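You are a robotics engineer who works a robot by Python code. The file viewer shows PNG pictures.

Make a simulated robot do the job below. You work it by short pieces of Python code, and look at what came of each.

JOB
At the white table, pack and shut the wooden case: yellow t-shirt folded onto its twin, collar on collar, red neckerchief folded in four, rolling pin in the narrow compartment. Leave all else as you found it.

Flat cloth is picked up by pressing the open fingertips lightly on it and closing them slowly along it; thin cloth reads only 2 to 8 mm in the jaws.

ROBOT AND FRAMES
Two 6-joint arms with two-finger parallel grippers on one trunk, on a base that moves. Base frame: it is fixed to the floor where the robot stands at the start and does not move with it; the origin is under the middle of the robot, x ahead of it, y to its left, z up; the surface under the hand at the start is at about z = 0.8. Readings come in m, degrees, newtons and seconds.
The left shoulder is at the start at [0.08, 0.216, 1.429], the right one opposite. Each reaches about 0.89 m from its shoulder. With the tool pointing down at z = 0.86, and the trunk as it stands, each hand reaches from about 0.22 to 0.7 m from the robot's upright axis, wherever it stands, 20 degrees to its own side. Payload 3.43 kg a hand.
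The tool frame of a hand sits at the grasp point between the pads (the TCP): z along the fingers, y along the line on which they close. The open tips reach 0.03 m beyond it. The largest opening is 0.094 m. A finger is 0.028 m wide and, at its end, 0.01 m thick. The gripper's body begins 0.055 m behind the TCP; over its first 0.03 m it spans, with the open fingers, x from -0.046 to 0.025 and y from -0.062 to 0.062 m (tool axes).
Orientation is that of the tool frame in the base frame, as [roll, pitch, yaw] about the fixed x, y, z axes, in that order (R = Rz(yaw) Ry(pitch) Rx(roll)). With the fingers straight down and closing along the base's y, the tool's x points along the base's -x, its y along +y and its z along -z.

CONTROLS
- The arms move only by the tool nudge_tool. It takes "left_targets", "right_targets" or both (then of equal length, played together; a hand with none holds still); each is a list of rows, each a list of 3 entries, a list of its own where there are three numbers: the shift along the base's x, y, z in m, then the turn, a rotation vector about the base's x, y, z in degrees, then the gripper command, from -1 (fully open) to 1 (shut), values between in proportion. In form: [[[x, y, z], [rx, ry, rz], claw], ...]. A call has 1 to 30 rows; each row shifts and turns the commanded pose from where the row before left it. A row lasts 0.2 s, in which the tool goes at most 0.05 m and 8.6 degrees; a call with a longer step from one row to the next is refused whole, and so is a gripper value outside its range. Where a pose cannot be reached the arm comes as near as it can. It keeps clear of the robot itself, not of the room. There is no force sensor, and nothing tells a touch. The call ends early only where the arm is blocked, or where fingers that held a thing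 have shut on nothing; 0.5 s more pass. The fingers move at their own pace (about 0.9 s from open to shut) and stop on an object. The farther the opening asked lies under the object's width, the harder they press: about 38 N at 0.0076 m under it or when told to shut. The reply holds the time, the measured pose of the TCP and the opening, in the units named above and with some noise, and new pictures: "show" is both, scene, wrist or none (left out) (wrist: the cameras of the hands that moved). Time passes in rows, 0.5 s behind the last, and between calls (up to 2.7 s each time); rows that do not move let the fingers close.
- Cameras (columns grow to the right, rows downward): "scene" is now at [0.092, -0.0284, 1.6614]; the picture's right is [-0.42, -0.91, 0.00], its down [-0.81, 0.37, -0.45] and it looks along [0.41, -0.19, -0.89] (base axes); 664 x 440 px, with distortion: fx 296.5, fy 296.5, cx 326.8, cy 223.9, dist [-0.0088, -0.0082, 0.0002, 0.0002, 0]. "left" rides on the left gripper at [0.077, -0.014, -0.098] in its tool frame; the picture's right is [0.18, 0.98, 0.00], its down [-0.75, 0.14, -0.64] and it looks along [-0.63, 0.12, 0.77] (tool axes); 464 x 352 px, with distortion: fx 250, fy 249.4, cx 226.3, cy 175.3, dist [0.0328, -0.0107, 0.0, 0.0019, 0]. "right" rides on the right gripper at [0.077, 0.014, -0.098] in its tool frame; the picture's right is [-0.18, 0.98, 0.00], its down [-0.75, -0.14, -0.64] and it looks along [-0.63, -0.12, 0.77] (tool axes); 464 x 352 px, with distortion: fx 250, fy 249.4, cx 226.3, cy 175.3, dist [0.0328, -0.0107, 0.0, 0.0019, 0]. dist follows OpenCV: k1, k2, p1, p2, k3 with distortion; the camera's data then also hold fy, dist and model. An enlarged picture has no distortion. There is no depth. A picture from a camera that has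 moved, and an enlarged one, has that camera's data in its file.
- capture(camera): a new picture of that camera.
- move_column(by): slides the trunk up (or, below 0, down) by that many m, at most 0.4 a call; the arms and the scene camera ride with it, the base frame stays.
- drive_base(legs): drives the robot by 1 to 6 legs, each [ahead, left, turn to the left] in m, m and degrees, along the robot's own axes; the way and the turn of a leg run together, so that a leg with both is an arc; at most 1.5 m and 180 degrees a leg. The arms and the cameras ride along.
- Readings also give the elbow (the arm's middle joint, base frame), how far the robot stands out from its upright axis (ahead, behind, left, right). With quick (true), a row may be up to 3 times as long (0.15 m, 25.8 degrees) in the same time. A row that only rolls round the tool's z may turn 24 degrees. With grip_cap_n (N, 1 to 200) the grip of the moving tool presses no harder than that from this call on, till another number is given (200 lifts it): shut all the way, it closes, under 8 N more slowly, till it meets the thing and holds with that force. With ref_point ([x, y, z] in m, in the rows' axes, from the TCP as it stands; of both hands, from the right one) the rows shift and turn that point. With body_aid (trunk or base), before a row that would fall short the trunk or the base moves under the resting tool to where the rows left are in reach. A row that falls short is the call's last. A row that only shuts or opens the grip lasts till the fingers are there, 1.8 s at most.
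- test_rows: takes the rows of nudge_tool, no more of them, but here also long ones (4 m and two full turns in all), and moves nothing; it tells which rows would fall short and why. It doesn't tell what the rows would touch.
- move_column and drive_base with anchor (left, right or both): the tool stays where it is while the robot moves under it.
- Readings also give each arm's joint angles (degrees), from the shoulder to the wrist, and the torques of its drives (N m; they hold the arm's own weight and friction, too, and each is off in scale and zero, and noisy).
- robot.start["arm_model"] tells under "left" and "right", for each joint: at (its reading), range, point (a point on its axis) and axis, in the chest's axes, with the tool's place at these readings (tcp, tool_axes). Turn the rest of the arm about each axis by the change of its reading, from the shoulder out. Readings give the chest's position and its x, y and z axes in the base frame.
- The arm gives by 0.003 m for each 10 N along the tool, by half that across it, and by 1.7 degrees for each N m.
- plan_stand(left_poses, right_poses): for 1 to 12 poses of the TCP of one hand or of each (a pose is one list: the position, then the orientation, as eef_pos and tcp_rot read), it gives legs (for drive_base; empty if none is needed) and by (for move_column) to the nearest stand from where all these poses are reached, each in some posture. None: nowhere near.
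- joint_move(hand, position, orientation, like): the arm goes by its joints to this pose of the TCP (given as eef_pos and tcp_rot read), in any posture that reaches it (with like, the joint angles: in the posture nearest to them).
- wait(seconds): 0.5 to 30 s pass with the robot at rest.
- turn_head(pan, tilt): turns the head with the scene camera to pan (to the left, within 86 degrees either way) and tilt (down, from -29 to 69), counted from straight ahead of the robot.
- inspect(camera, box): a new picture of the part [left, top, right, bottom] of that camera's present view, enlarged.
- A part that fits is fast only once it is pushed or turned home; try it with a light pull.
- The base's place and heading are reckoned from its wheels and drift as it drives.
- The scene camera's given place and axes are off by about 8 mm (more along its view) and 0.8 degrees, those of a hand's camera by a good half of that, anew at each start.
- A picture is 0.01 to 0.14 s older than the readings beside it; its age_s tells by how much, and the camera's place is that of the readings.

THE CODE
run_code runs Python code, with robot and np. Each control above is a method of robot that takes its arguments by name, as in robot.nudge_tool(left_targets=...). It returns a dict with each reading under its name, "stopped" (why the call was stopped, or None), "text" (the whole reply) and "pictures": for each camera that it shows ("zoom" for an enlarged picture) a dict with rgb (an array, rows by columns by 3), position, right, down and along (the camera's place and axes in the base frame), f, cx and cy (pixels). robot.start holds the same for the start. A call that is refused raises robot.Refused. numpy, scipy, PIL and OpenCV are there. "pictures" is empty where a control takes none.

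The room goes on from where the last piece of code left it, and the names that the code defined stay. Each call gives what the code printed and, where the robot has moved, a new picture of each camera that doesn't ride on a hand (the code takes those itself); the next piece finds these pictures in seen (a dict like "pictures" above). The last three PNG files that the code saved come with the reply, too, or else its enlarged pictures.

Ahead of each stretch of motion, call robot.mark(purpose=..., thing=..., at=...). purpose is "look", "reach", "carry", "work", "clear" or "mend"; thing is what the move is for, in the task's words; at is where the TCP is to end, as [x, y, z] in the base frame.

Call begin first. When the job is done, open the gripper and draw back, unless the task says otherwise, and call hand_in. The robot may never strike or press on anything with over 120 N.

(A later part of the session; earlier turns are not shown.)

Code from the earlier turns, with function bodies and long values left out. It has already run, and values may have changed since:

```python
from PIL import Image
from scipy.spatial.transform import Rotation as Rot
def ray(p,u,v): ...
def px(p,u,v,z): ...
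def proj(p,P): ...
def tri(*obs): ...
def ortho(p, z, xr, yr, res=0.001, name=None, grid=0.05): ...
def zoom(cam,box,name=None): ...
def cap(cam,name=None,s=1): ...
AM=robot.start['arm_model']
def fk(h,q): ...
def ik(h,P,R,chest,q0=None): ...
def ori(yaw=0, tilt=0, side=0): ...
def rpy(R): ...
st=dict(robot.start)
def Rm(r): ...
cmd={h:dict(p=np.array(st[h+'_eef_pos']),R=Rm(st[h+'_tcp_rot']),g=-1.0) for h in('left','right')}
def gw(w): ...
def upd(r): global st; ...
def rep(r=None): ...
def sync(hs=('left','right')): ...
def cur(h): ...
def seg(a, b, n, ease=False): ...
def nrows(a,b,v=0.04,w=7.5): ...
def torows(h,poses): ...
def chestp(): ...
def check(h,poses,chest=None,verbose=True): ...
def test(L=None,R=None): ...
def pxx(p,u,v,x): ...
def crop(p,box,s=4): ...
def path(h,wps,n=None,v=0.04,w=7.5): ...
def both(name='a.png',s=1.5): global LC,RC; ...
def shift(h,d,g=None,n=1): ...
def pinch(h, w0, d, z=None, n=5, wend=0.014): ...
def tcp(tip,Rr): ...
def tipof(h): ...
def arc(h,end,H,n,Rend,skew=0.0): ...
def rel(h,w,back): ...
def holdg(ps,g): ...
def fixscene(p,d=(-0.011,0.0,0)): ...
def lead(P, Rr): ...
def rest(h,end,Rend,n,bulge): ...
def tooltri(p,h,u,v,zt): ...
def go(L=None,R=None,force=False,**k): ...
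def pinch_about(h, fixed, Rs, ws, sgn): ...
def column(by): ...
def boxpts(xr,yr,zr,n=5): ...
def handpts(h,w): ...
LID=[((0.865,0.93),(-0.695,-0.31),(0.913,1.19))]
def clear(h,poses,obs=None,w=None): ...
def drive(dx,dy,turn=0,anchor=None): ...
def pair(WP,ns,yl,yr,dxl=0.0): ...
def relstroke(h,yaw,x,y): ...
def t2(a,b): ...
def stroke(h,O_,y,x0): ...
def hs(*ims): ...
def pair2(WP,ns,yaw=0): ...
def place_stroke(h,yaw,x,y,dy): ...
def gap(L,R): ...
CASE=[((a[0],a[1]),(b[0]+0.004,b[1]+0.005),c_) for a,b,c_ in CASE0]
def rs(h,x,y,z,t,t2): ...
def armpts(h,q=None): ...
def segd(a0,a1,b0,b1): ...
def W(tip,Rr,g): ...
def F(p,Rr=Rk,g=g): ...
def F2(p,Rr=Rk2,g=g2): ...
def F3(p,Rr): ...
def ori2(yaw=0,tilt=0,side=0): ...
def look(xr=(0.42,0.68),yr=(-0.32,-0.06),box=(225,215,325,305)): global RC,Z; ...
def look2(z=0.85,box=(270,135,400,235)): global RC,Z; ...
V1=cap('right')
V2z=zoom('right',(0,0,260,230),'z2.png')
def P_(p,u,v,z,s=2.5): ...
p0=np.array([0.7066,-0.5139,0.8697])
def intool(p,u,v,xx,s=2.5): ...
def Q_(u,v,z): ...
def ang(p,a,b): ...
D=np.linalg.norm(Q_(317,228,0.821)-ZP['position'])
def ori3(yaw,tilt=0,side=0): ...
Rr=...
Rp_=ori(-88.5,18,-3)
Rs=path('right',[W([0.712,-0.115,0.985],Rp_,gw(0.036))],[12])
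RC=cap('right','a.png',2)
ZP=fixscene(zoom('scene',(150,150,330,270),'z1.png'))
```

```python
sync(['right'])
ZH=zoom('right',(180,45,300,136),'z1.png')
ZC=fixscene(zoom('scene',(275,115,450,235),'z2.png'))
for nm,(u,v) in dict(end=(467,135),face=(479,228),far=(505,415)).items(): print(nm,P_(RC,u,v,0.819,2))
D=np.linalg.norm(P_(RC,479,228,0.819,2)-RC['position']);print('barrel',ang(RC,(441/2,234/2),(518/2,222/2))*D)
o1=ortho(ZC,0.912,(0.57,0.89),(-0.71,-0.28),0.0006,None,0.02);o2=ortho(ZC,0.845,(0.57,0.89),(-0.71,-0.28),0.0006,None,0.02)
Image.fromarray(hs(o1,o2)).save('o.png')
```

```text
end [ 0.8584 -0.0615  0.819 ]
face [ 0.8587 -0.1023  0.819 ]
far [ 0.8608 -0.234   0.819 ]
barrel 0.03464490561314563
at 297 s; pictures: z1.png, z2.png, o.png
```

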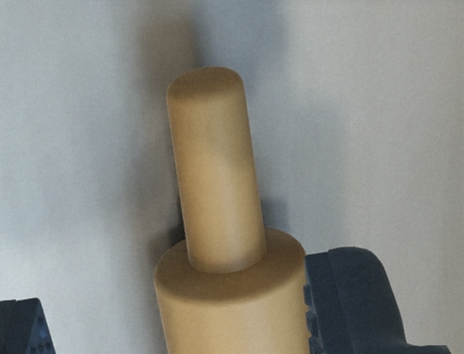

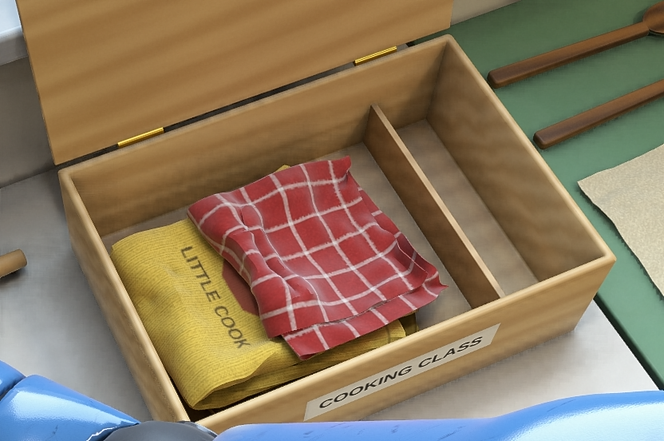

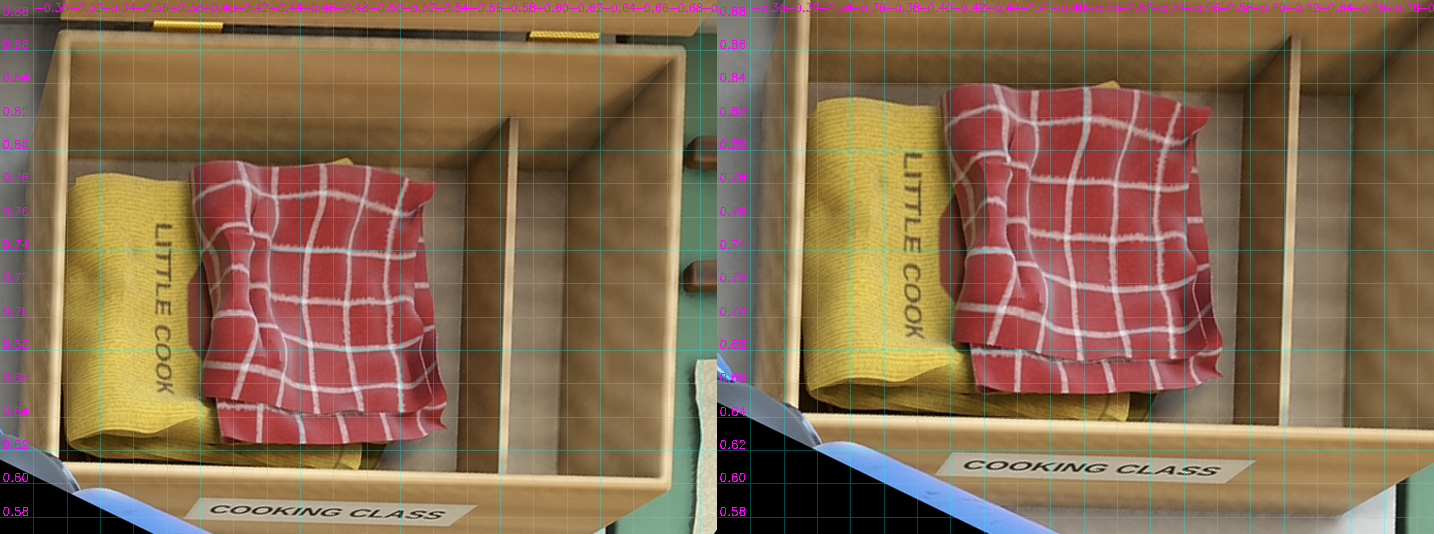

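```python
print(px(ZH,231,264,0.8185),px(ZH,204,85,0.8185),px(ZP,473,130,0.819),px(ZP,431,148,0.819))
Rp_=ori(-89,18,-3)
A=np.array([0.8587,-0.0835,0.8185]);tipP=A+0.0075*Rp_[:,2]
Rs=path('right',[W(tipP-0.035*Rp_[:,2],Rp_,gw(0.031)),W(tipP-0.012*Rp_[:,2],Rp_,gw(0.031)),W(tipP,Rp_,gw(0.031))],[2,1,2])
robot.mark(purpose="reach",thing="rolling pin",at=[float(v) for v in Rs[-1][0]])
go(None,Rs)
RC=cap('right','a.png',2)
```

```text
[ 0.8593 -0.1023  0.8185] [ 0.8582 -0.0613  0.8185] [ 0.8681 -0.2683  0.819 ] [ 0.8664 -0.2274  0.819 ]
t 298.4 stopped None base [0.216, -0.1417, -1.2] chest [0.2191, -0.1401, 1.3977]
  left [0.6042, 0.3397, 1.0226] [156.6, 8.2, 108.2] w 0.0241 err [ 2.9  0.9 -1.2] 0.2 q [52.1, 5.4, 0.0, 123.1, 20.4, -111.1, -110.8] tq [-0.96, 14.94, -2.4, 5.13, 0.14, 0.01, 0.05]
  right [0.8522, -0.0833, 0.8388] [162.3, 3.3, 90.9] w 0.031 err [ 0.5 -0.9 -1.1] 0.3 q [-31.0, 43.9, 0.0, 29.1, -13.1, -59.6, 123.8] tq [0.28, 20.3, -0.79, 7.46, -0.19, 0.15, -0.19]
at 298 s; pictures: scene, a.png
```

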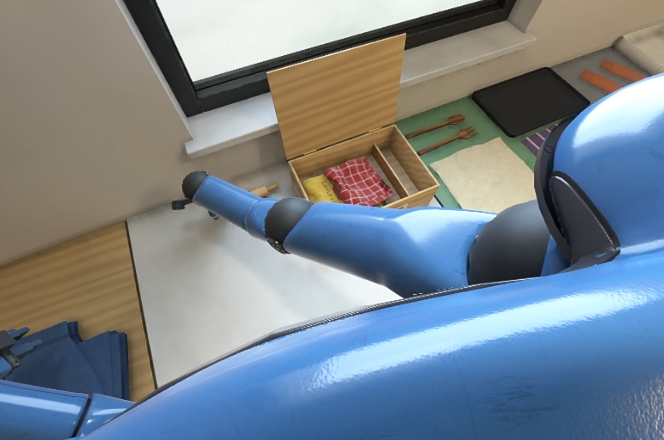

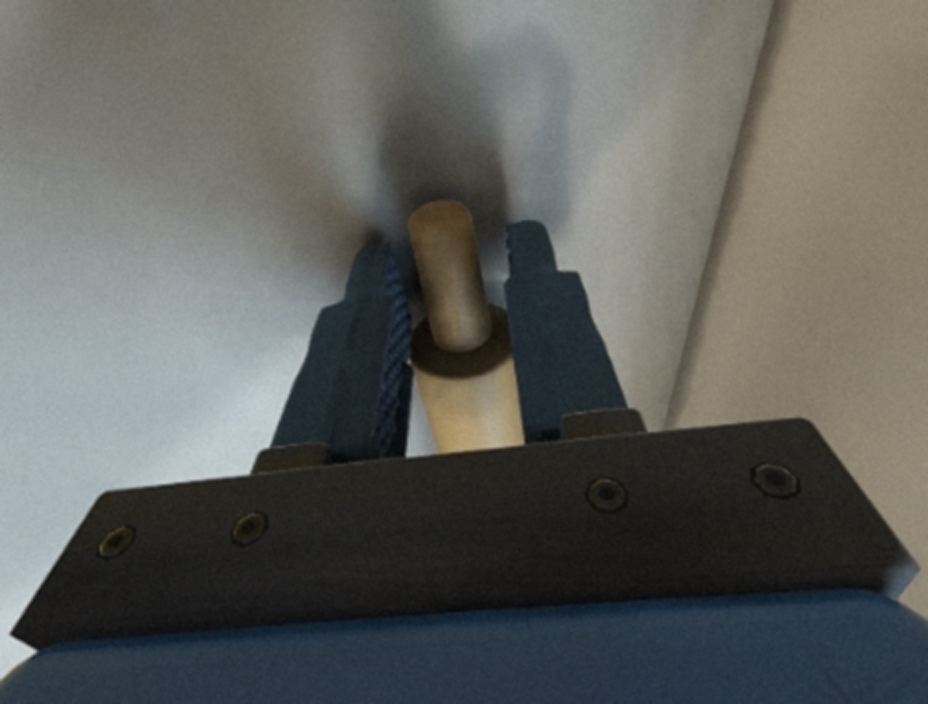

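```python
print(tri((ZH,231,264),(RC,230.7,168.7)),tri((ZH,204,85),(RC,220,107)))
Rs=[W(tipP,Rp_,gw(0.02)),W(tipP,Rp_,1.0),W(tipP,Rp_,1.0),W(tipP,Rp_,1.0)]
robot.mark(purpose="reach",thing="rolling pin",at=[float(v) for v in Rs[-1][0]])
go(None,Rs)
G0=cap('right')
Rs=path('right',[W(tipP+[-0.002,0,0.012],Rp_,1.0),W(tipP+[-0.015,0,0.05],Rp_,1.0)],[2,2])
robot.mark(purpose="carry",thing="rolling pin",at=[float(v) for v in Rs[-1][0]])
go(None,Rs)
G1=cap('right')
Image.fromarray(hs(crop(G0,[130,60,330,260],3),crop(G1,[130,60,330,260],3))).save('a.png')
ZP=fixscene(zoom('scene',(170,150,310,240),'z1.png'))
```

```text
(array([ 0.8602, -0.1048,  0.8137]), [0.0006, 0.0006]) (array([ 0.862 , -0.066 ,  0.8054]), [0.0002, 0.0002])
t 300.1 stopped None base [0.216, -0.1417, -1.2] chest [0.219, -0.1401, 1.3977]
  left [0.6042, 0.3398, 1.0227] [156.6, 8.2, 108.2] w 0.0241 err [ 2.9  1.  -1.1] 0.2 q [52.1, 5.4, 0.0, 123.1, 20.4, -111.1, -110.8] tq [-2.07, 14.79, -2.05, 5.21, 0.05, 0.08, 0.15]
  right [0.8522, -0.0829, 0.8393] [162.4, 3.2, 90.9] w 0.0158 err [ 0.5 -0.5 -0.6] 0.4 q [-31.0, 43.9, 0.0, 29.3, -12.9, -59.7, 123.7] tq [0.23, 20.98, -0.82, 7.3, -0.36, 0.23, -0.16]
t 301.4 stopped None base [0.216, -0.1417, -1.2] chest [0.2195, -0.14, 1.3977]
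  left [0.6045, 0.3399, 1.0225] [156.6, 8.2, 108.2] w 0.0241 err [ 3.2  1.1 -1.3] 0.2 q [52.1, 5.4, 0.0, 123.1, 20.4, -111.1, -110.8] tq [-1.49, 14.94, -1.84, 5.3, 0.16, -0.03, 0.15]
  right [0.8366, -0.0834, 0.8888] [162.0, 3.3, 90.9] w 0.0158 err [-0.1 -1.  -1.1] 0.1 q [-31.8, 35.1, 0.0, 54.6, -12.0, -75.8, 120.8] tq [0.37, 20.24, -0.81, 7.84, -0.38, 0.36, -0.16]
at 301 s; pictures: scene, a.png, z1.png
```

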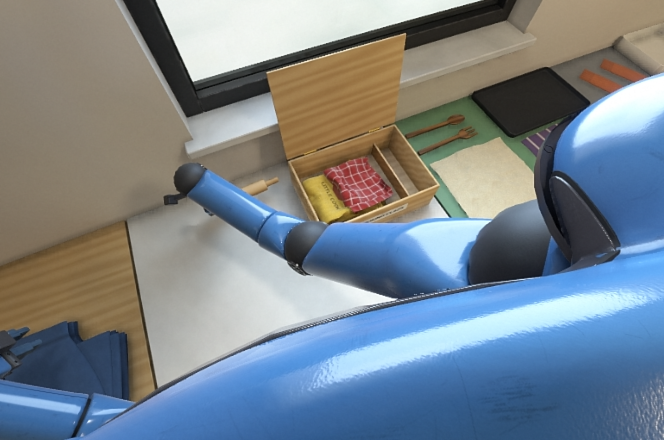

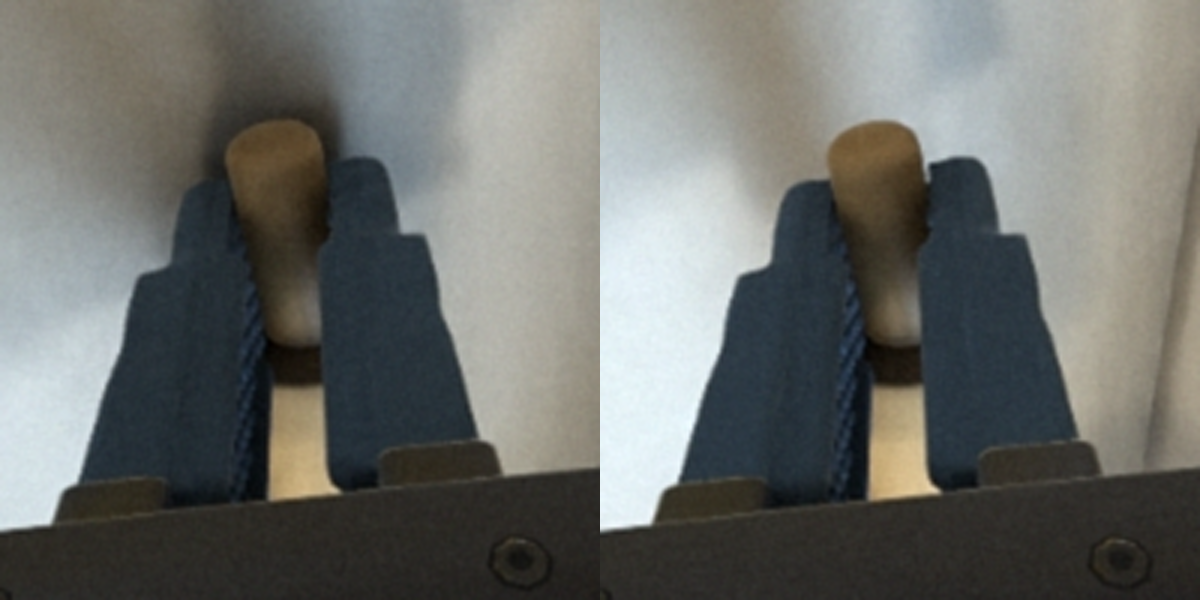

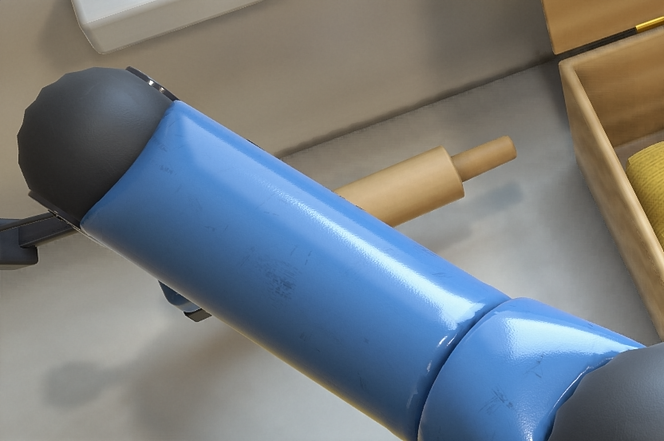

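```python
Rgr=Rm([162.4,3.2,90.9]);Pgr=np.array([0.8522,-0.0829,0.8393])
Aw=np.array([0.8595,-0.0835,0.8185]);dw=np.array([0.016,-1,0]);dw/=np.linalg.norm(dw)
At=Rgr.T@(Aw-Pgr);dt=Rgr.T@dw;print(At,dt)
ss=np.linspace(-0.022,0.190,54);rr=np.where((ss>0.019)&(ss<0.149),0.018,0.008)
def pinclear(poses,obs):
    out=[]
    for P,Rr,g in poses:
        Q=(At+ss[:,None]*dt)@Rr.T+P;m=[]
        for b in obs:
            b=np.array(b);d=np.maximum(np.maximum(b[:,0]-Q,Q-b[:,1]),0);m.append((np.linalg.norm(d,axis=1)-rr).min())
        out.append((round(min(m)*1000),int(np.argmin(m))))
    return out
def WA(a,Rr,g=1.0): return (np.array(a)-Rr@At,Rr,g)
Rs=path('right',[WA([0.785,-0.098,0.945],ori(-80,17,-3)),WA([0.705,-0.18,0.972],ori(-55,16,-4)),WA([0.648,-0.36,0.972],ori(-22,14,-5)),WA([0.638,-0.56,0.965],ori2(-4,10,-7)),WA([0.637,-0.632,0.952],ori2(-2.3,6,-8))],[3,4,6,5,3])
print(clear('right',Rs));print(pinclear(Rs,CASE+LID));test(None,Rs);check('right',Rs)
P,Rr,_=Rs[-1];print(Rr@dt)
```

```text
[0.0004 0.0007 0.022 ] [-0.9984 -0.0166  0.0533]
[(172, 0), (172, 0), (178, 0), (162, 0), (149, 0), (130, 0), (114, 0), (88, 0), (67, 0), (54, 0), (47, 0), (48, 0), (51, 2), (50, 2), (48, 2), (47, 2), (45, 2), (42, 2), (38, 2), (34, 2), (30, 2)]
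[(17, 0), (17, 0), (37, 0), (42, 5), (42, 5), (44, 5), (47, 5), (42, 5), (39, 5), (36, 5), (35, 5), (35, 5), (37, 5), (34, 5), (32, 5), (31, 5), (31, 5), (31, 5), (31, 5), (31, 5), (30, 2)]
every row is in reach
right bad [] qmin [ -32.7   -3.3    0.    67.6  -11.8 -112.7  -37.3] qmax [ 37.8  30.2   0.  129.4  -1.9 -84.2 116.7]
[ 0.9974 -0.0494  0.0532]
at 301 s; pictures: scene
```

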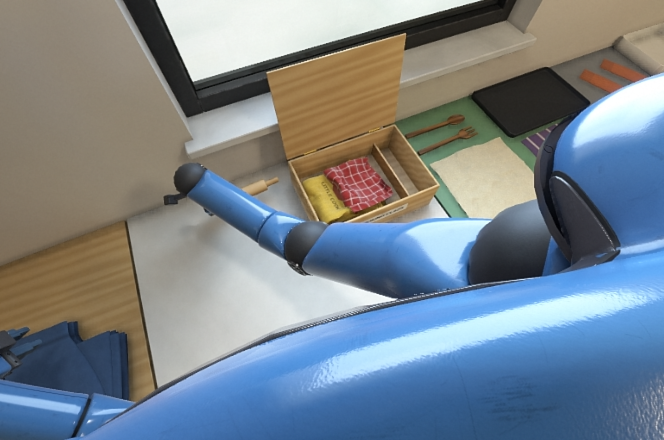

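```python
Rs=path('right',[WA([0.795,-0.084,0.945],ori(-81,17,-3)),WA([0.705,-0.18,0.972],ori(-55,16,-4)),WA([0.648,-0.36,0.972],ori(-22,14,-5)),WA([0.638,-0.56,0.965],ori2(-4,10,-7)),WA([0.637,-0.632,0.950],ori2(-1.8,6,-8))],[3,4,6,5,3])
c=pinclear(Rs,CASE+LID);print(c);assert min(x[0] for x in c)>=18
robot.mark(purpose="carry",thing="rolling pin",at=[float(v) for v in Rs[-1][0]])
go(None,Rs)
RC=cap('right','a.png',2.5)
ZP=fixscene(zoom('scene',(340,105,460,225),'z1.png'))
```

```text
[(22, 0), (25, 0), (43, 0), (40, 5), (39, 5), (42, 5), (47, 5), (42, 5), (39, 5), (36, 5), (35, 5), (35, 5), (37, 5), (34, 5), (32, 5), (31, 5), (31, 5), (31, 5), (31, 5), (30, 5), (28, 2)]
t 306.6 stopped None base [0.216, -0.1417, -1.2] chest [0.2191, -0.1408, 1.3977]
  left [0.6042, 0.3393, 1.0228] [156.6, 8.2, 108.2] w 0.0241 err [ 2.9  0.5 -1. ] 0.2 q [52.1, 5.4, 0.0, 123.1, 20.4, -111.1, -110.8] tq [-1.33, 14.38, -1.99, 4.71, 0.13, 0.07, 0.13]
  right [0.636, -0.6297, 0.9713] [-171.9, 5.9, 178.9] w 0.0158 err [ 0.8 -0.2 -0.5] 0.2 q [36.0, 11.3, 0.0, 108.1, -3.3, -109.9, -37.0] tq [0.18, 12.44, -0.86, 7.79, -0.08, 0.15, -0.11]
at 307 s; pictures: scene, a.png, z1.png
```

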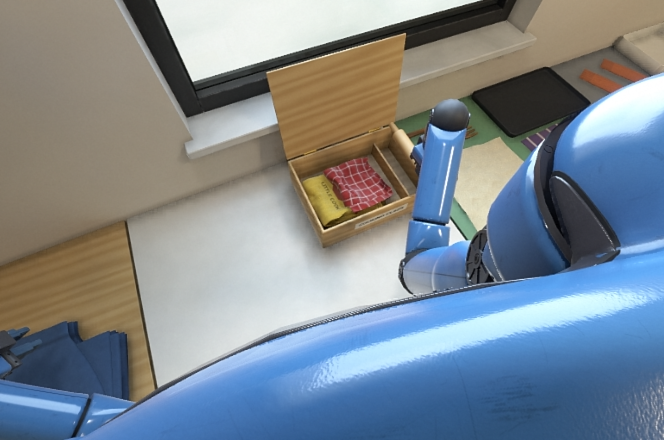

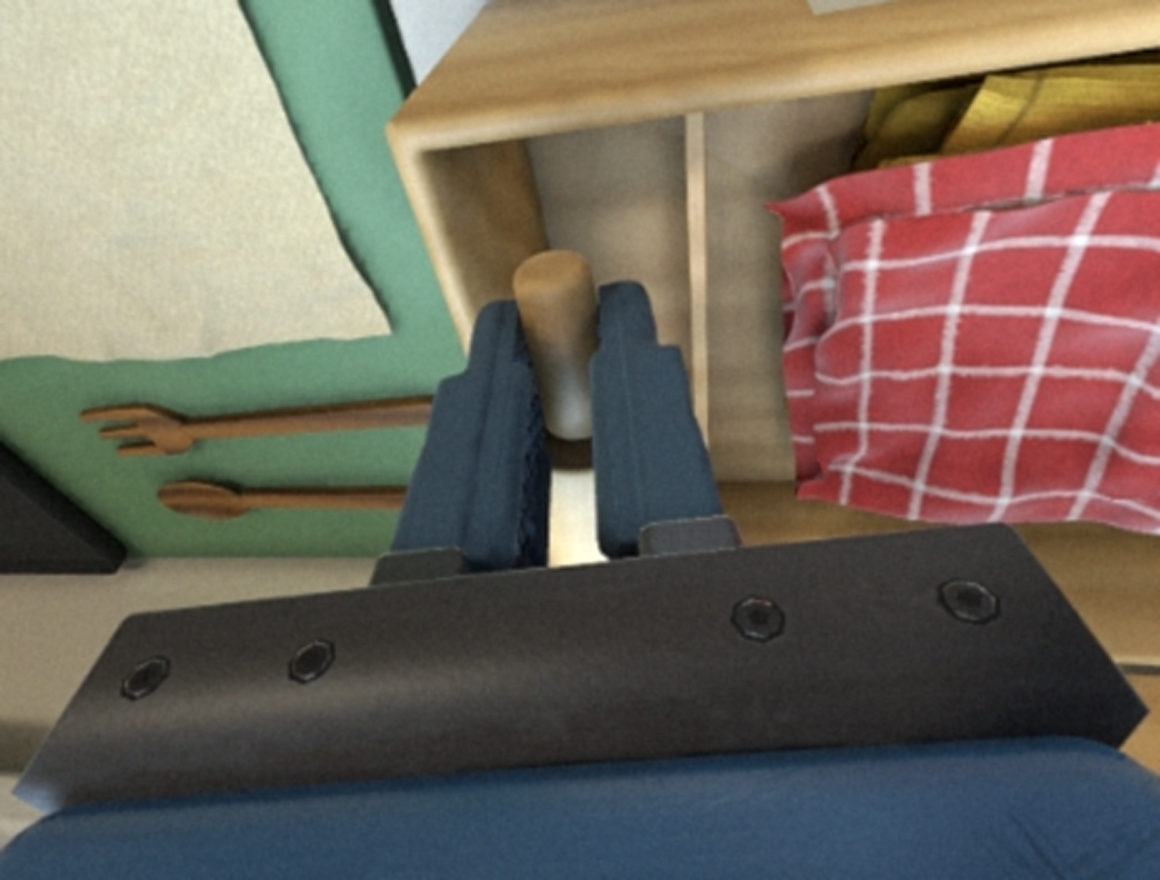

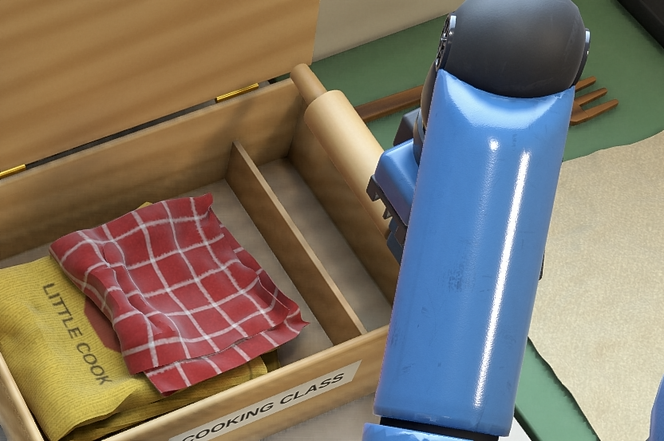

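```python
print('cam',RC['position'])
print('divider',P_(RC,686,116,0.861),P_(RC,704,114,0.861),P_(RC,693,400,0.861),P_(RC,706,400,0.861))
for z_ in (0.908,0.912):
    print('rim in corner',P_(RC,420,151,z_),'out',P_(RC,388,127,z_),'in far',P_(RC,478,310,z_),'front in',P_(RC,700,112,z_),P_(RC,1100,55,z_))
print('wall floor',P_(RC,527,143,0.81),P_(RC,548,245,0.81),'back floor',P_(RC,760,481,0.81))
Pm=np.array(st['right_eef_pos']);Rr=Rm(st['right_tcp_rot'])
for s_ in (0.149,0.19):
    Q=Pm+Rr@(At+s_*dt);print(s_,Q,proj(ZP,Q))
print('seen far end',px(ZP,299,71,0.96),'barrel far',px(ZP,324,108,0.958))
print('scene corner',px(ZP,296,82,0.912),'div far top',px(ZP,237,143,0.861))
```

```text
cam [ 0.5505 -0.5995  1.0567]
divider [ 0.6217 -0.6036  0.861 ] [ 0.622  -0.5985  0.861 ] [ 0.7345 -0.6094  0.861 ] [ 0.7351 -0.6042  0.861 ]
rim in corner [ 0.6014 -0.6654  0.908 ] out [ 0.5949 -0.6709  0.908 ] in far [ 0.6475 -0.666   0.908 ] front in [ 0.6043 -0.5996  0.908 ] [ 0.608  -0.5252  0.908 ]
rim in corner [ 0.6    -0.6636  0.912 ] out [ 0.5937 -0.669   0.912 ] in far [ 0.6449 -0.6642  0.912 ] front in [ 0.6028 -0.5996  0.912 ] [ 0.6064 -0.5272  0.912 ]
wall floor [ 0.6392 -0.6652  0.81  ] [ 0.6827 -0.6674  0.81  ] back floor [ 0.8525 -0.5782  0.81  ]
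0.149 [ 0.7864 -0.6386  0.9573] [317.0864 110.2687]
0.19 [ 0.8273 -0.6404  0.9594] [293.4392  74.4591]
seen far end [ 0.8282 -0.6462  0.96  ] barrel far [ 0.7855 -0.6446  0.958 ]
scene corner [ 0.8559 -0.6709  0.912 ] div far top [ 0.8542 -0.6177  0.861 ]
at 307 s; pictures: none, as the robot has not moved
```

```python
CASE2=[((0.594,0.603),(-0.672,-0.30),(0.8,0.912)),((0.849,0.87),(-0.685,-0.30),(0.8,0.912)),((0.594,0.70),(-0.675,-0.665),(0.8,0.912)),((0.70,0.86),(-0.685,-0.669),(0.8,0.912)),((0.6,0.70),(-0.606,-0.598),(0.8,0.861)),((0.70,0.86),(-0.613,-0.603),(0.8,0.861))]
_hp=handpts
def handpts(h,w):
    s=0.014 if h=='right' else -0.014
    P=[boxpts((-0.046,0.025),(-0.062,0.062),(-0.085,-0.055),25),boxpts((-0.05,0.045),(-0.06,0.06),(-0.15,-0.085),15),boxpts((-0.05,0.05),(-0.05,0.05),(-0.26,-0.15)),boxpts((0.06,0.10),(s-0.018,s+0.018),(-0.125,-0.085))]
    for sg in(-1,1):
        P.append(boxpts((-0.014,0.014),(sg*w/2,sg*(w/2+0.0102)),(0.006,0.03),4));P.append(boxpts((-0.016,0.016),(sg*w/2,sg*(w/2+0.0145)),(-0.039,0.006),10));P.append(boxpts((-0.02,0.02),(sg*w/2,sg*(w/2+0.018)),(-0.055,-0.039),4))
    return np.vstack(P)
Rf=ori2(-2.0,-0.7,-8)
Rs=path('right',[WA([0.640,-0.6335,0.895],ori2(-2.0,2,-8)),WA([0.641,-0.6350,0.855],Rf),WA([0.641,-0.6352,0.8375],Rf)],[2,2,3])
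print(clear('right',Rs,CASE2,0.016),clear('right',Rs[-1:],CASE2,0.024));print(pinclear(Rs,CASE2));print(Rf@dt)
robot.mark(purpose="carry",thing="rolling pin",at=[float(v) for v in Rs[-1][0]])
assert min(x[0] for x in clear('right',Rs,CASE2,0.016))>=4
go(None,Rs)
RC=cap('right','a.png',2)
ZP=fixscene(zoom('scene',(340,105,460,225),'z1.png'))
```

```text
[(13, 2), (11, 2), (10, 2), (8, 4), (5, 4), (4, 4), (3, 4)] [(0, 4)]
[(9, 0), (7, 0), (8, 0), (7, 3), (7, 3), (7, 3), (7, 3)]
[ 0.9962 -0.0604 -0.0625]
Traceback (most recent call last):
  File "code144", line 13, in <module>
    assert min(x[0] for x in clear('right',Rs,CASE2,0.016))>=4
           ^^^^^^^^^^^^^^^^^^^^^^^^^^^^^^^^^^^^^^^^^^^^^^^^^^^
AssertionError
at 307 s; pictures: none, as the robot has not moved
```

```python
best=[]
for sd in (-2,-4,-6,-8):
    for y in (-0.635,-0.6365,-0.638):
        Rf=ori2(-1.7,-0.7,sd);ps=[WA([0.641,y,0.8375],Rf)]
        best.append((sd,y,clear('right',ps,CASE2,0.016),clear('right',ps,CASE2,0.022),pinclear(ps,CASE2)))
for b in best: print(b)
Rf=ori2(-1.7,-0.7,-5);yy=-0.6365
Rs=path('right',[WA([0.640,-0.635,0.895],ori2(-1.7,2,-6)),WA([0.641,yy,0.855],Rf),WA([0.641,yy,0.8375],Rf)],[2,2,3])
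c=clear('right',Rs,CASE2,0.016);print(c,pinclear(Rs,CASE2))
assert min(x[0] for x in c)>=4
robot.mark(purpose="carry",thing="rolling pin",at=[float(v) for v in Rs[-1][0]])
go(None,Rs)
RC=cap('right','a.png',2)
ZP=fixscene(zoom('scene',(340,105,460,225),'z1.png'))
```

```text
(-2, -0.635, [(3, 2)], [(2, 2)], [(7, 5)])
(-2, -0.6365, [(3, 2)], [(0, 2)], [(7, 3)])
(-2, -0.638, [(2, 2)], [(0, 2)], [(6, 3)])
(-4, -0.635, [(5, 2)], [(2, 4)], [(7, 5)])
(-4, -0.6365, [(4, 2)], [(3, 2)], [(7, 3)])
(-4, -0.638, [(4, 2)], [(1, 2)], [(6, 3)])
(-6, -0.635, [(4, 4)], [(1, 4)], [(7, 5)])
(-6, -0.6365, [(6, 4)], [(3, 4)], [(7, 3)])
(-6, -0.638, [(5, 2)], [(2, 2)], [(5, 3)])
(-8, -0.635, [(3, 4)], [(0, 4)], [(7, 5)])
(-8, -0.6365, [(5, 4)], [(2, 4)], [(6, 3)])
(-8, -0.638, [(6, 2)], [(3, 2)], [(5, 3)])
[(13, 2), (8, 2), (7, 2), (6, 2), (6, 2), (6, 2), (5, 2)] [(9, 0), (7, 0), (8, 0), (7, 3), (7, 3), (7, 3), (7, 3)]
t 308.5 stopped None base [0.216, -0.1417, -1.2] chest [0.2191, -0.1406, 1.3977]
  left [0.6042, 0.3394, 1.0227] [156.6, 8.2, 108.2] w 0.0241 err [ 2.9  0.6 -1.1] 0.2 q [52.1, 5.4, 0.0, 123.1, 20.4, -111.1, -110.8] tq [-1.27, 14.88, -1.44, 5.78, 0.15, 0.08, 0.1]
  right [0.6431, -0.6352, 0.8589] [-175.0, -0.7, 178.4] w 0.0158 err [ 1.3  0.1 -0.6] 0.2 q [35.4, 13.0, 0.0, 85.6, -4.5, -96.2, -35.5] tq [0.31, 14.16, -0.72, 7.79, -0.07, 0.14, -0.13]
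at 308 s; pictures: scene, a.png, z1.png
```

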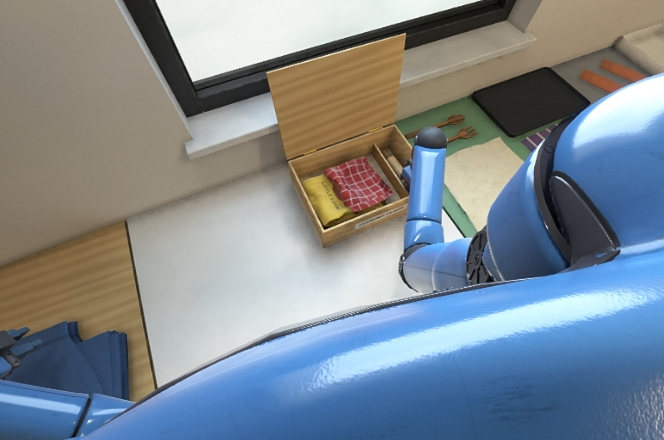

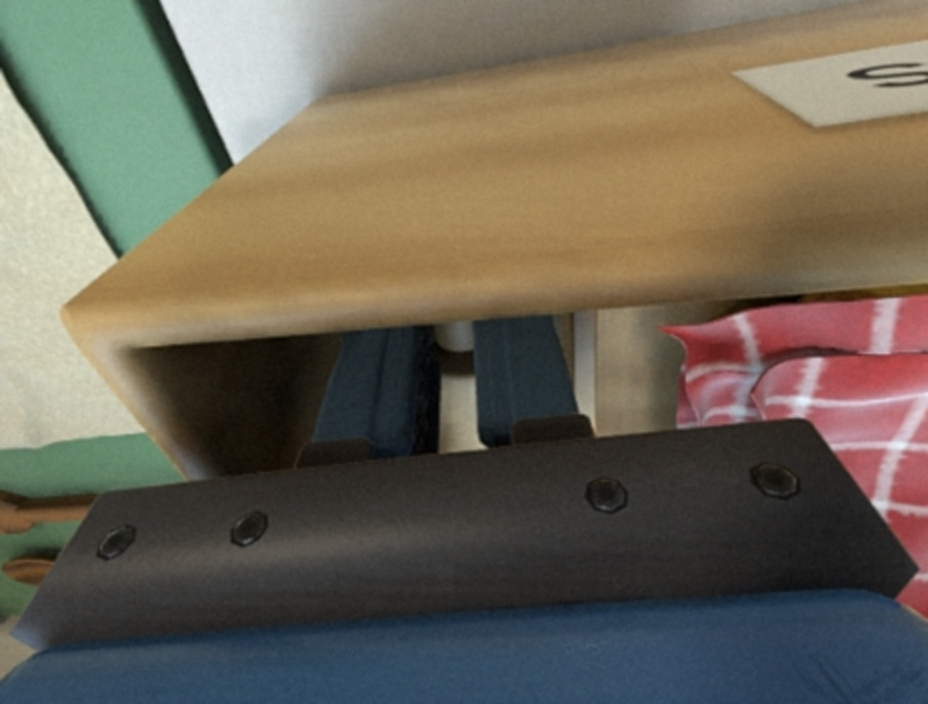

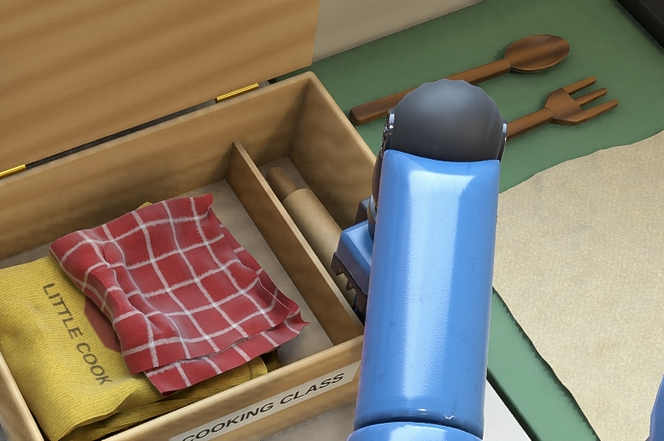

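```python
go_=gw(0.022)
p0=cmd['right']['p'].copy();R0_=cmd['right']['R'].copy()
Rs=[(p0,R0_,go_)]*3+seg((p0,R0_,go_),(p0-0.03*R0_[:,2],R0_,go_),2)
Rs+=seg(Rs[-1],W([0.645,-0.628,0.945],ori2(-2,5,-6),go_),3)
Rs+=seg(Rs[-1],W([0.68,-0.55,1.04],ori(-20,22,-3),gw(0.04)),4)
print(clear('right',Rs,CASE2+LID))
robot.mark(purpose="clear",thing="rolling pin",at=[float(v) for v in Rs[-1][0]])
go(None,Rs)
RC=cap('right','a.png',2)
ZL=fixscene(zoom('scene',(240,20,440,175),'z1.png'))
```

```text
[(3, 4), (3, 4), (3, 4), (5, 2), (6, 2), (9, 2), (15, 2), (38, 2), (65, 0), (88, 0), (110, 0), (133, 0)]
Traceback (most recent call last):
  File "code146", line 8, in <module>
    go(None,Rs)
    ~~^^^^^^^^^
  File "code31", line 12, in go
    assert 'every row is in reach' in t,t
           ^^^^^^^^^^^^^^^^^^^^^^^^^^^^
AssertionError: right hand would fall short: row 11 (row 11: joint 5 at its end (1 is at the shoulder); short by 0.012 m and 2.0 degrees; the last pose is in reach with the trunk moved by 0.05 m; with body_aid the robot looks for a place from which the rows are in reach)
at 308 s; pictures: scene
```

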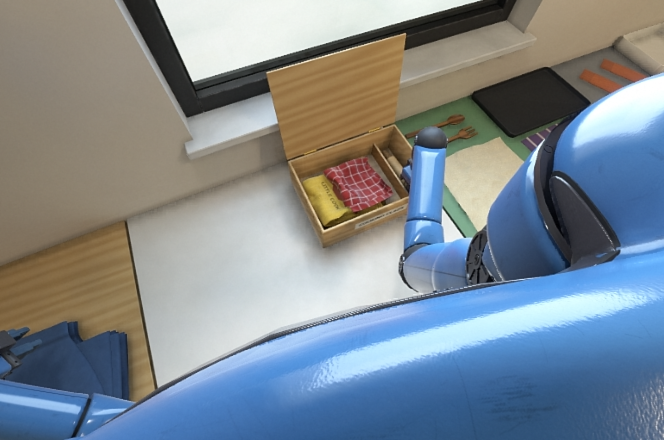

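```python
ZL=fixscene(zoom('scene',(240,20,440,175),'z1.png'))
ZL1=fixscene(zoom('scene',(250,55,310,95),'z2.png'))
ZL2=fixscene(zoom('scene',(275,135,335,175),'z3.png'))
```

```text
at 308 s; pictures: z1.png, z2.png, z3.png
```

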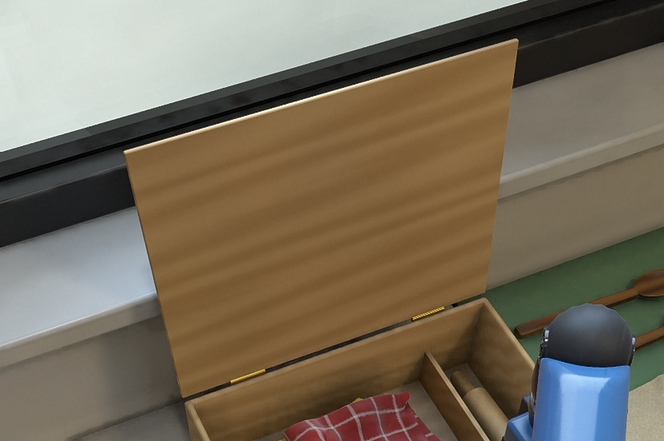

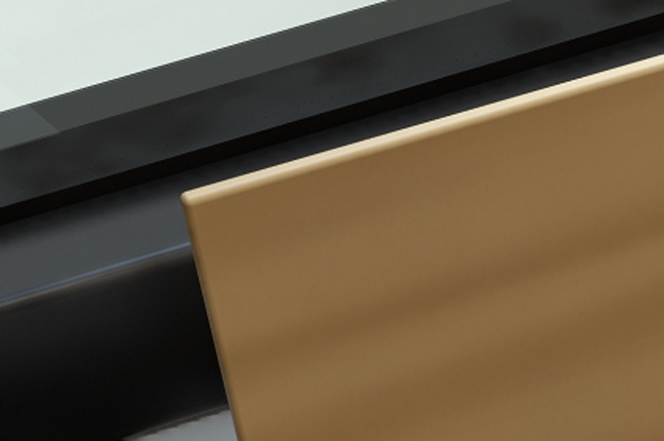

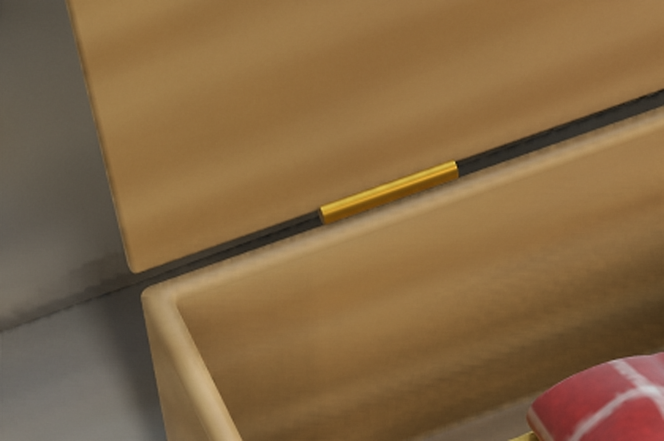

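```python
bl=px(ZL,182,399,0.915);br=px(ZL,485,293,0.915);print('bottom',bl,br,np.linalg.norm(bl-br))
print('hinges',px(ZL,248,377,0.913),px(ZL,428,314,0.913),'rim corners',px(ZL,185,403,0.912),px(ZL,485,298,0.912))
for z_ in (1.16,1.17,1.18,1.19):
    a=px(ZL,124,151,z_);b=px(ZL,518,39,z_);print(z_,a,b,np.linalg.norm(a-b),np.linalg.norm(a-bl),np.linalg.norm(b-br))
```

```text
bottom [ 0.8743 -0.314   0.915 ] [ 0.8644 -0.6913  0.915 ] 0.3774542242491406
hinges [ 0.8724 -0.3914  0.913 ] [ 0.8665 -0.6163  0.913 ] rim corners [ 0.8702 -0.3154  0.912 ] [ 0.86   -0.6893  0.912 ]
1.16 [ 0.9468 -0.3221  1.16  ] [ 0.9354 -0.7132  1.16  ] 0.3913548031796162 0.2556480569871243 0.2560264952420156
1.17 [ 0.9331 -0.3188  1.17  ] [ 0.9219 -0.7017  1.17  ] 0.38303695401533105 0.2617368450819236 0.26160850716255735
1.18 [ 0.9193 -0.3156  1.18  ] [ 0.9084 -0.6902  1.18  ] 0.37471910485104587 0.2688048381658525 0.2686263069053397
1.19 [ 0.9055 -0.3124  1.19  ] [ 0.8949 -0.6786  1.19  ] 0.3664012556867607 0.2767770291861045 0.2769707773236188
at 308 s; pictures: none, as the robot has not moved
```

```python
cy=-2.3
ex=np.array([np.cos(np.radians(cy)),np.sin(np.radians(cy)),0]);ez=np.array([0,0,1.0])
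H=np.array([0.867,-0.385,0.914]);RL=0.266
def Rlid(T): return Rot.from_euler('z',cy,degrees=True).as_matrix()@ori(-90,T,0)
def edge(th):
    t=np.radians(th);return H+RL*(-np.cos(t)*ex+np.sin(t)*ez)+0.0035*(np.sin(t)*ex+np.cos(t)*ez)
def Tof(th): return np.interp(th,[0,50,100],[50,41,28])
def cage(th,d=0.018,w=0.04,T=None):
    T=Tof(th) if T is None else T;Rr=Rlid(T);t=np.radians(th)
    u=np.cos(t)*ex-np.sin(t)*ez
    mid=edge(th)+u*(d/2)/(u@Rr[:,2])
    return W(mid+Rr[:,2]*d/2,Rr,gw(w))
pre=cage(100);pre=(pre[0]-0.055*pre[1][:,2],pre[1],gw(0.05))
Rs=[(p0,R0_,go_)]*3+seg((p0,R0_,go_),(p0-0.03*R0_[:,2],R0_,go_),2)
Rs+=seg(Rs[-1],W([0.645,-0.628,0.945],ori2(-2,5,-6),go_),3)
Rs+=seg(Rs[-1],W([0.69,-0.575,1.03],ori(-20,30,-3),gw(0.03)),5)
Rs+=seg(Rs[-1],W([0.78,-0.47,1.17],ori(-58,42,0),gw(0.04)),6)
Rs+=seg(Rs[-1],pre,5)
print(len(Rs),clear('right',Rs,CASE2+[((0.865,0.92),(-0.695,-0.31),(0.913,1.18))]))
test(None,Rs);check('right',Rs)
sw=[cage(t) for t in np.linspace(100,2,18)]
q=st['right_joint angles']
for P,Rr,g in Rs+sw:
    q,e=ik('right',P,Rr,chestp(),q)
    print(P,q,e,armpts('right',q)[3])
```

```text
24 [(3, 4), (3, 4), (3, 4), (5, 2), (6, 2), (9, 2), (15, 2), (38, 2), (56, 2), (74, 2), (92, 2), (111, 0), (128, 0), (140, 6), (123, 6), (107, 6), (91, 6), (76, 6), (62, 6), (40, 6), (26, 6), (21, 6), (16, 6), (9, 6)]
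right hand would fall short: row 21, 22, 23, 24 (row 21: joint 5 at its end (1 is at the shoulder); short by 0.01 m and 3.0 degrees; the last pose is in reach with the trunk moved by 0.05 m; with body_aid the robot looks for a place from which the rows are in reach)
right bad [(20, 4.8), (21, 8.7), (22, 11.4), (23, 12.7)] qmin [   3.     7.9    0.    86.3   -4.6 -115.   -36.3] qmax [ 37.7  42.7   0.  131.8  17.3 -96.4  89.6]
[ 0.6418 -0.6353  0.8595] [ 37.1  12.4   0.   86.3  -4.5 -96.4 -35.9] 0.0 [ 0.3841 -0.4281  1.0518]
[ 0.6418 -0.6353  0.8595] [ 37.1  12.4   0.   86.3  -4.5 -96.4 -35.9] 0.0 [ 0.3841 -0.4281  1.0518]
[ 0.6418 -0.6353  0.8595] [ 37.1  12.4   0.   86.3  -4.5 -96.4 -35.9] 0.0 [ 0.3841 -0.4281  1.0518]
[ 0.642  -0.634   0.8744] [ 36.9  12.5   0.   88.9  -4.5 -99.1 -36. ] 0.0 [ 0.3848 -0.4281  1.052 ]
[ 0.6422 -0.6327  0.8894] [  36.7   12.6    0.    91.4   -4.6 -101.7  -36. ] 0.0 [ 0.3855 -0.4282  1.0522]
[ 0.6423 -0.63    0.9178] [  36.8   12.2    0.    97.1   -3.8 -105.3  -36.3] 0.0 [ 0.3835 -0.4269  1.0514]
[ 0.6424 -0.6274  0.9463] [  36.9   12.2    0.   102.4   -3.  -108.8  -36.3] 0.0 [ 0.3834 -0.427   1.0514]
[ 0.6425 -0.6248  0.9747] [  37.1   12.6    0.   107.1   -2.2 -112.2  -36.3] 0.0 [ 0.385  -0.4288  1.0522]
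[ 0.649  -0.6146  0.991 ] [  37.4   11.8    0.   111.1    2.2 -112.2  -31.2] 0.0 [ 0.3809 -0.4263  1.0506]
[ 0.6555 -0.6043  1.0072] [  37.6   10.9    0.   114.9    6.3 -111.6  -25.9] 0.0 [ 0.3764 -0.4232  1.0489]
[ 0.662  -0.5941  1.0235] [  37.7   10.     0.   118.4   10.1 -110.4  -20.6] 0.0 [ 0.372  -0.4199  1.0473]
[ 0.6685 -0.5839  1.0397] [  37.6    9.     0.   121.8   13.4 -108.6  -15.2] 0.0 [ 0.3673 -0.4159  1.0456]
[ 0.675  -0.5736  1.0559] [  37.2    7.9    0.   125.1   16.1 -106.1   -9.9] 0.0 [ 0.3624 -0.4112  1.0439]
[ 0.6892 -0.5564  1.0787] [  34.6    9.8    0.   126.9   16.9 -108.     0.3] 0.0 [ 0.3742 -0.4149  1.047 ]
[ 0.7033 -0.5391  1.1014] [  31.8   11.8    0.   128.5   17.3 -109.5   10.4] 0.0 [ 0.3872 -0.4175  1.0506]
[ 0.7175 -0.5218  1.1241] [  28.9   14.1    0.   129.8   17.3 -110.7   20.4] 0.0 [ 0.4021 -0.4197  1.0553]
[ 0.7316 -0.5045  1.1468] [  25.8   16.6    0.   130.8   16.8 -111.6   30.2] 0.0 [ 0.4185 -0.4205  1.061 ]
[ 0.7458 -0.4873  1.1696] [  22.6   19.2    0.   131.5   15.7 -112.3   39.7] 0.0 [ 0.4357 -0.4196  1.0677]
[ 0.7599 -0.47    1.1923] [  19.3   22.     0.   131.8   13.9 -112.9   48.9] 0.0 [ 0.4539 -0.4169  1.0756]
[ 0.7837 -0.4531  1.2001] [  14.8   26.4    0.   127.5    9.3 -115.    57.2] 0.2 [ 0.4814 -0.4109  1.0896]
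[ 0.8075 -0.4362  1.2079] [  11.    30.     0.   122.7    5.7 -115.    65.3] 4.8 [ 0.5031 -0.4023  1.1024]
[ 0.8313 -0.4193  1.2156] [   7.8   33.8    0.   117.2    3.1 -115.    73.3] 8.7 [ 0.5241 -0.3936  1.1172]
[ 0.8552 -0.4024  1.2234] [   5.2   38.1    0.   111.     1.3 -115.    81.4] 11.4 [ 0.5458 -0.3854  1.1354]
[ 0.879  -0.3855  1.2312] [   3.    42.7    0.   103.8    0.4 -115.    89.6] 12.7 [ 0.5668 -0.3772  1.1566]
[ 0.9048 -0.3865  1.1826] [   3.    42.     0.    95.8    0.3 -109.8   89.5] 0.0 [ 0.5639 -0.3769  1.1532]
[ 0.879  -0.3855  1.1865] [   3.    38.6    0.   103.3    0.4 -112.4   89.5] 0.0 [ 0.5489 -0.3759  1.1376]
[ 0.8529 -0.3844  1.1877] [   3.1   35.1    0.   110.3    0.4 -114.5   89.5] 0.0 [ 0.5326 -0.3751  1.1226]
[ 0.8267 -0.3834  1.1861] [   3.1   31.     0.   117.2    0.5 -115.    89.5] 2.4 [ 0.5123 -0.3736  1.1062]
[ 0.8008 -0.3823  1.1819] [   3.2   26.7    0.   123.5    0.6 -115.    89.5] 4.1 [ 0.4899 -0.3723  1.0906]
[ 0.7754 -0.3813  1.1751] [   3.3   22.4    0.   129.1    0.6 -115.    89.5] 3.5 [ 0.4663 -0.3708  1.0768]
[ 0.7508 -0.3803  1.1657] [   3.3   18.1    0.   134.     0.7 -115.    89.5] 0.7 [ 0.4419 -0.3689  1.0648]
[ 0.7272 -0.3794  1.1539] [   3.4   13.     0.   138.5    0.8 -113.    89.4] 0.0 [ 0.4118 -0.3668  1.053 ]
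[ 0.705  -0.3785  1.1397] [   3.5    7.     0.   142.2    0.9 -109.3   89.3] 0.0 [ 0.3752 -0.3641  1.0426]
[ 0.6843 -0.3777  1.1234] [   3.7    0.7    0.   145.     0.9 -104.4   89.2] 0.0 [ 0.3358 -0.3611  1.0358]
[ 0.6655 -0.3769  1.1052] [  3.8  -5.8   0.  146.7   1.  -98.5  89.1] 0.0 [ 0.2947 -0.3576  1.0335]
[ 0.6486 -0.3762  1.0852] [  3.9 -12.2   0.  147.    1.1 -91.5  88.8] 1.5 [ 0.2543 -0.3541  1.0357]
[ 0.6338 -0.3756  1.0635] [  4.1 -18.6   0.  146.8   1.3 -83.8  88.6] 0.0 [ 0.2143 -0.3503  1.0425]
[ 0.6214 -0.3751  1.0405] [  4.2 -24.1   0.  145.1   1.4 -75.6  88.3] 0.0 [ 0.1808 -0.347   1.0519]
[ 0.6114 -0.3747  1.0164] [  4.4 -28.5   0.  142.6   1.6 -67.6  88. ] 0.0 [ 0.1548 -0.3441  1.0616]
[ 0.6039 -0.3744  0.9914] [  4.5 -31.8   0.  139.1   1.9 -59.8  87.6] 0.0 [ 0.1357 -0.342   1.0703]
[ 0.5991 -0.3742  0.9658] [  4.6 -33.9   0.  135.    2.2 -52.6  87.1] 0.0 [ 0.1239 -0.3405  1.0763]
[ 0.597  -0.3742  0.94  ] [  4.7 -34.9   0.  130.3   2.5 -45.9  86.7] 0.0 [ 0.1184 -0.3397  1.0794]
at 308 s; pictures: scene
```

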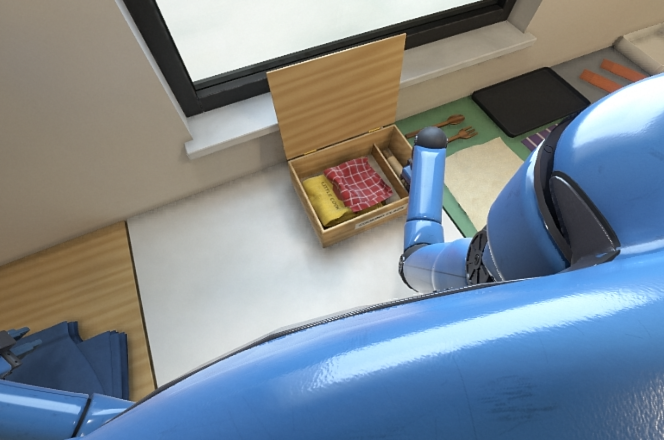

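```python
def Tof(th): return np.interp(th,[0,50,100],[50,41,30])
pre=cage(100);pre=(pre[0]-0.058*pre[1][:,2],pre[1],gw(0.05))
up=(p0+[0,0,0.10],R0_,go_)
A1=seg(up,W([0.675,-0.59,1.02],ori(-20,22,-3),gw(0.03)),3)
A1+=seg(A1[-1],W([0.77,-0.47,1.18],ori(-58,38,0),gw(0.04)),6)
A1+=seg(A1[-1],pre,5)
sw=[cage(t) for t in np.linspace(100,2,18)]
ch=chestp()+[0,0,0.10]
b1=check('right',A1,ch);b2=check('right',sw,ch)
LID2=[((0.865,0.92),(-0.695,-0.31),(0.913,1.18))]
print(clear('right',A1,CASE2+LID2));print(clear('right',[(p0+[0,0,z_],R0_,go_) for z_ in np.linspace(0,0.1,6)],CASE2))
assert not b1 and not b2
robot.mark(purpose="clear",thing="rolling pin",at=[float(v) for v in up[0]])
go(None,[(p0,R0_,go_)]*2)
print('w',st['right_width'])
assert st['right_width']>0.0185
column(0.10)
RC=cap('right','a.png',2)
ZP=fixscene(zoom('scene',(330,125,450,245),'z1.png'))
```

```text
right bad [] qmin [   3.     3.6    0.    95.5    0.4 -105.2  -29.7] qmax [ 37.8  32.2   0.  127.3  14.3 -95.2  89.5]
right bad [] qmin [  3.  -32.7   0.   93.1   0.3 -98.8  85.2] qmax [  4.7  31.6   0.  134.7   3.7 -29.1  89.4]
[(52, 2), (83, 2), (113, 0), (141, 0), (133, 6), (118, 6), (101, 6), (85, 6), (72, 6), (50, 6), (35, 6), (27, 6), (21, 6), (10, 6)]
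[(3, 4), (3, 2), (3, 2), (5, 2), (6, 2), (20, 2)]
t 309.2 stopped None base [0.216, -0.1417, -1.2] chest [0.2188, -0.1403, 1.3977]
  left [0.604, 0.3397, 1.0227] [156.6, 8.2, 108.2] w 0.0241 err [ 2.7  0.9 -1.1] 0.2 q [52.1, 5.4, 0.0, 123.1, 20.4, -111.1, -110.8] tq [-1.19, 14.97, -2.1, 5.16, 0.13, -0.08, 0.12]
  right [0.6427, -0.6348, 0.8595] [-175.0, -0.7, 178.4] w 0.022 err [ 0.9  0.5 -0. ] 0.2 q [35.4, 12.9, 0.0, 85.7, -4.6, -96.3, -35.5] tq [0.7, 12.74, -0.88, 7.85, -0.05, 0.07, -0.18]
w 0.022
t 311.0 stopped None base [0.216, -0.1417, -1.2] chest [0.219, -0.1404, 1.4974]
  left [0.6043, 0.3393, 1.1214] [156.6, 8.2, 108.2] w 0.0241 err [ 3.   0.5 -2.4] 0.2 q [52.1, 5.3, 0.0, 123.0, 20.4, -110.9, -110.8] tq [-1.46, 15.32, -1.61, 5.1, 0.14, -0.02, 0.08]
  right [0.6428, -0.6353, 0.9589] [-175.0, -0.7, 178.4] w 0.022 err [ 1.  -0.  -0.6] 0.2 q [35.4, 13.0, 0.0, 85.6, -4.5, -96.3, -35.5] tq [0.35, 12.96, -0.87, 7.7, -0.11, -0.11, -0.18]
at 311 s; pictures: scene, a.png, z1.png
```

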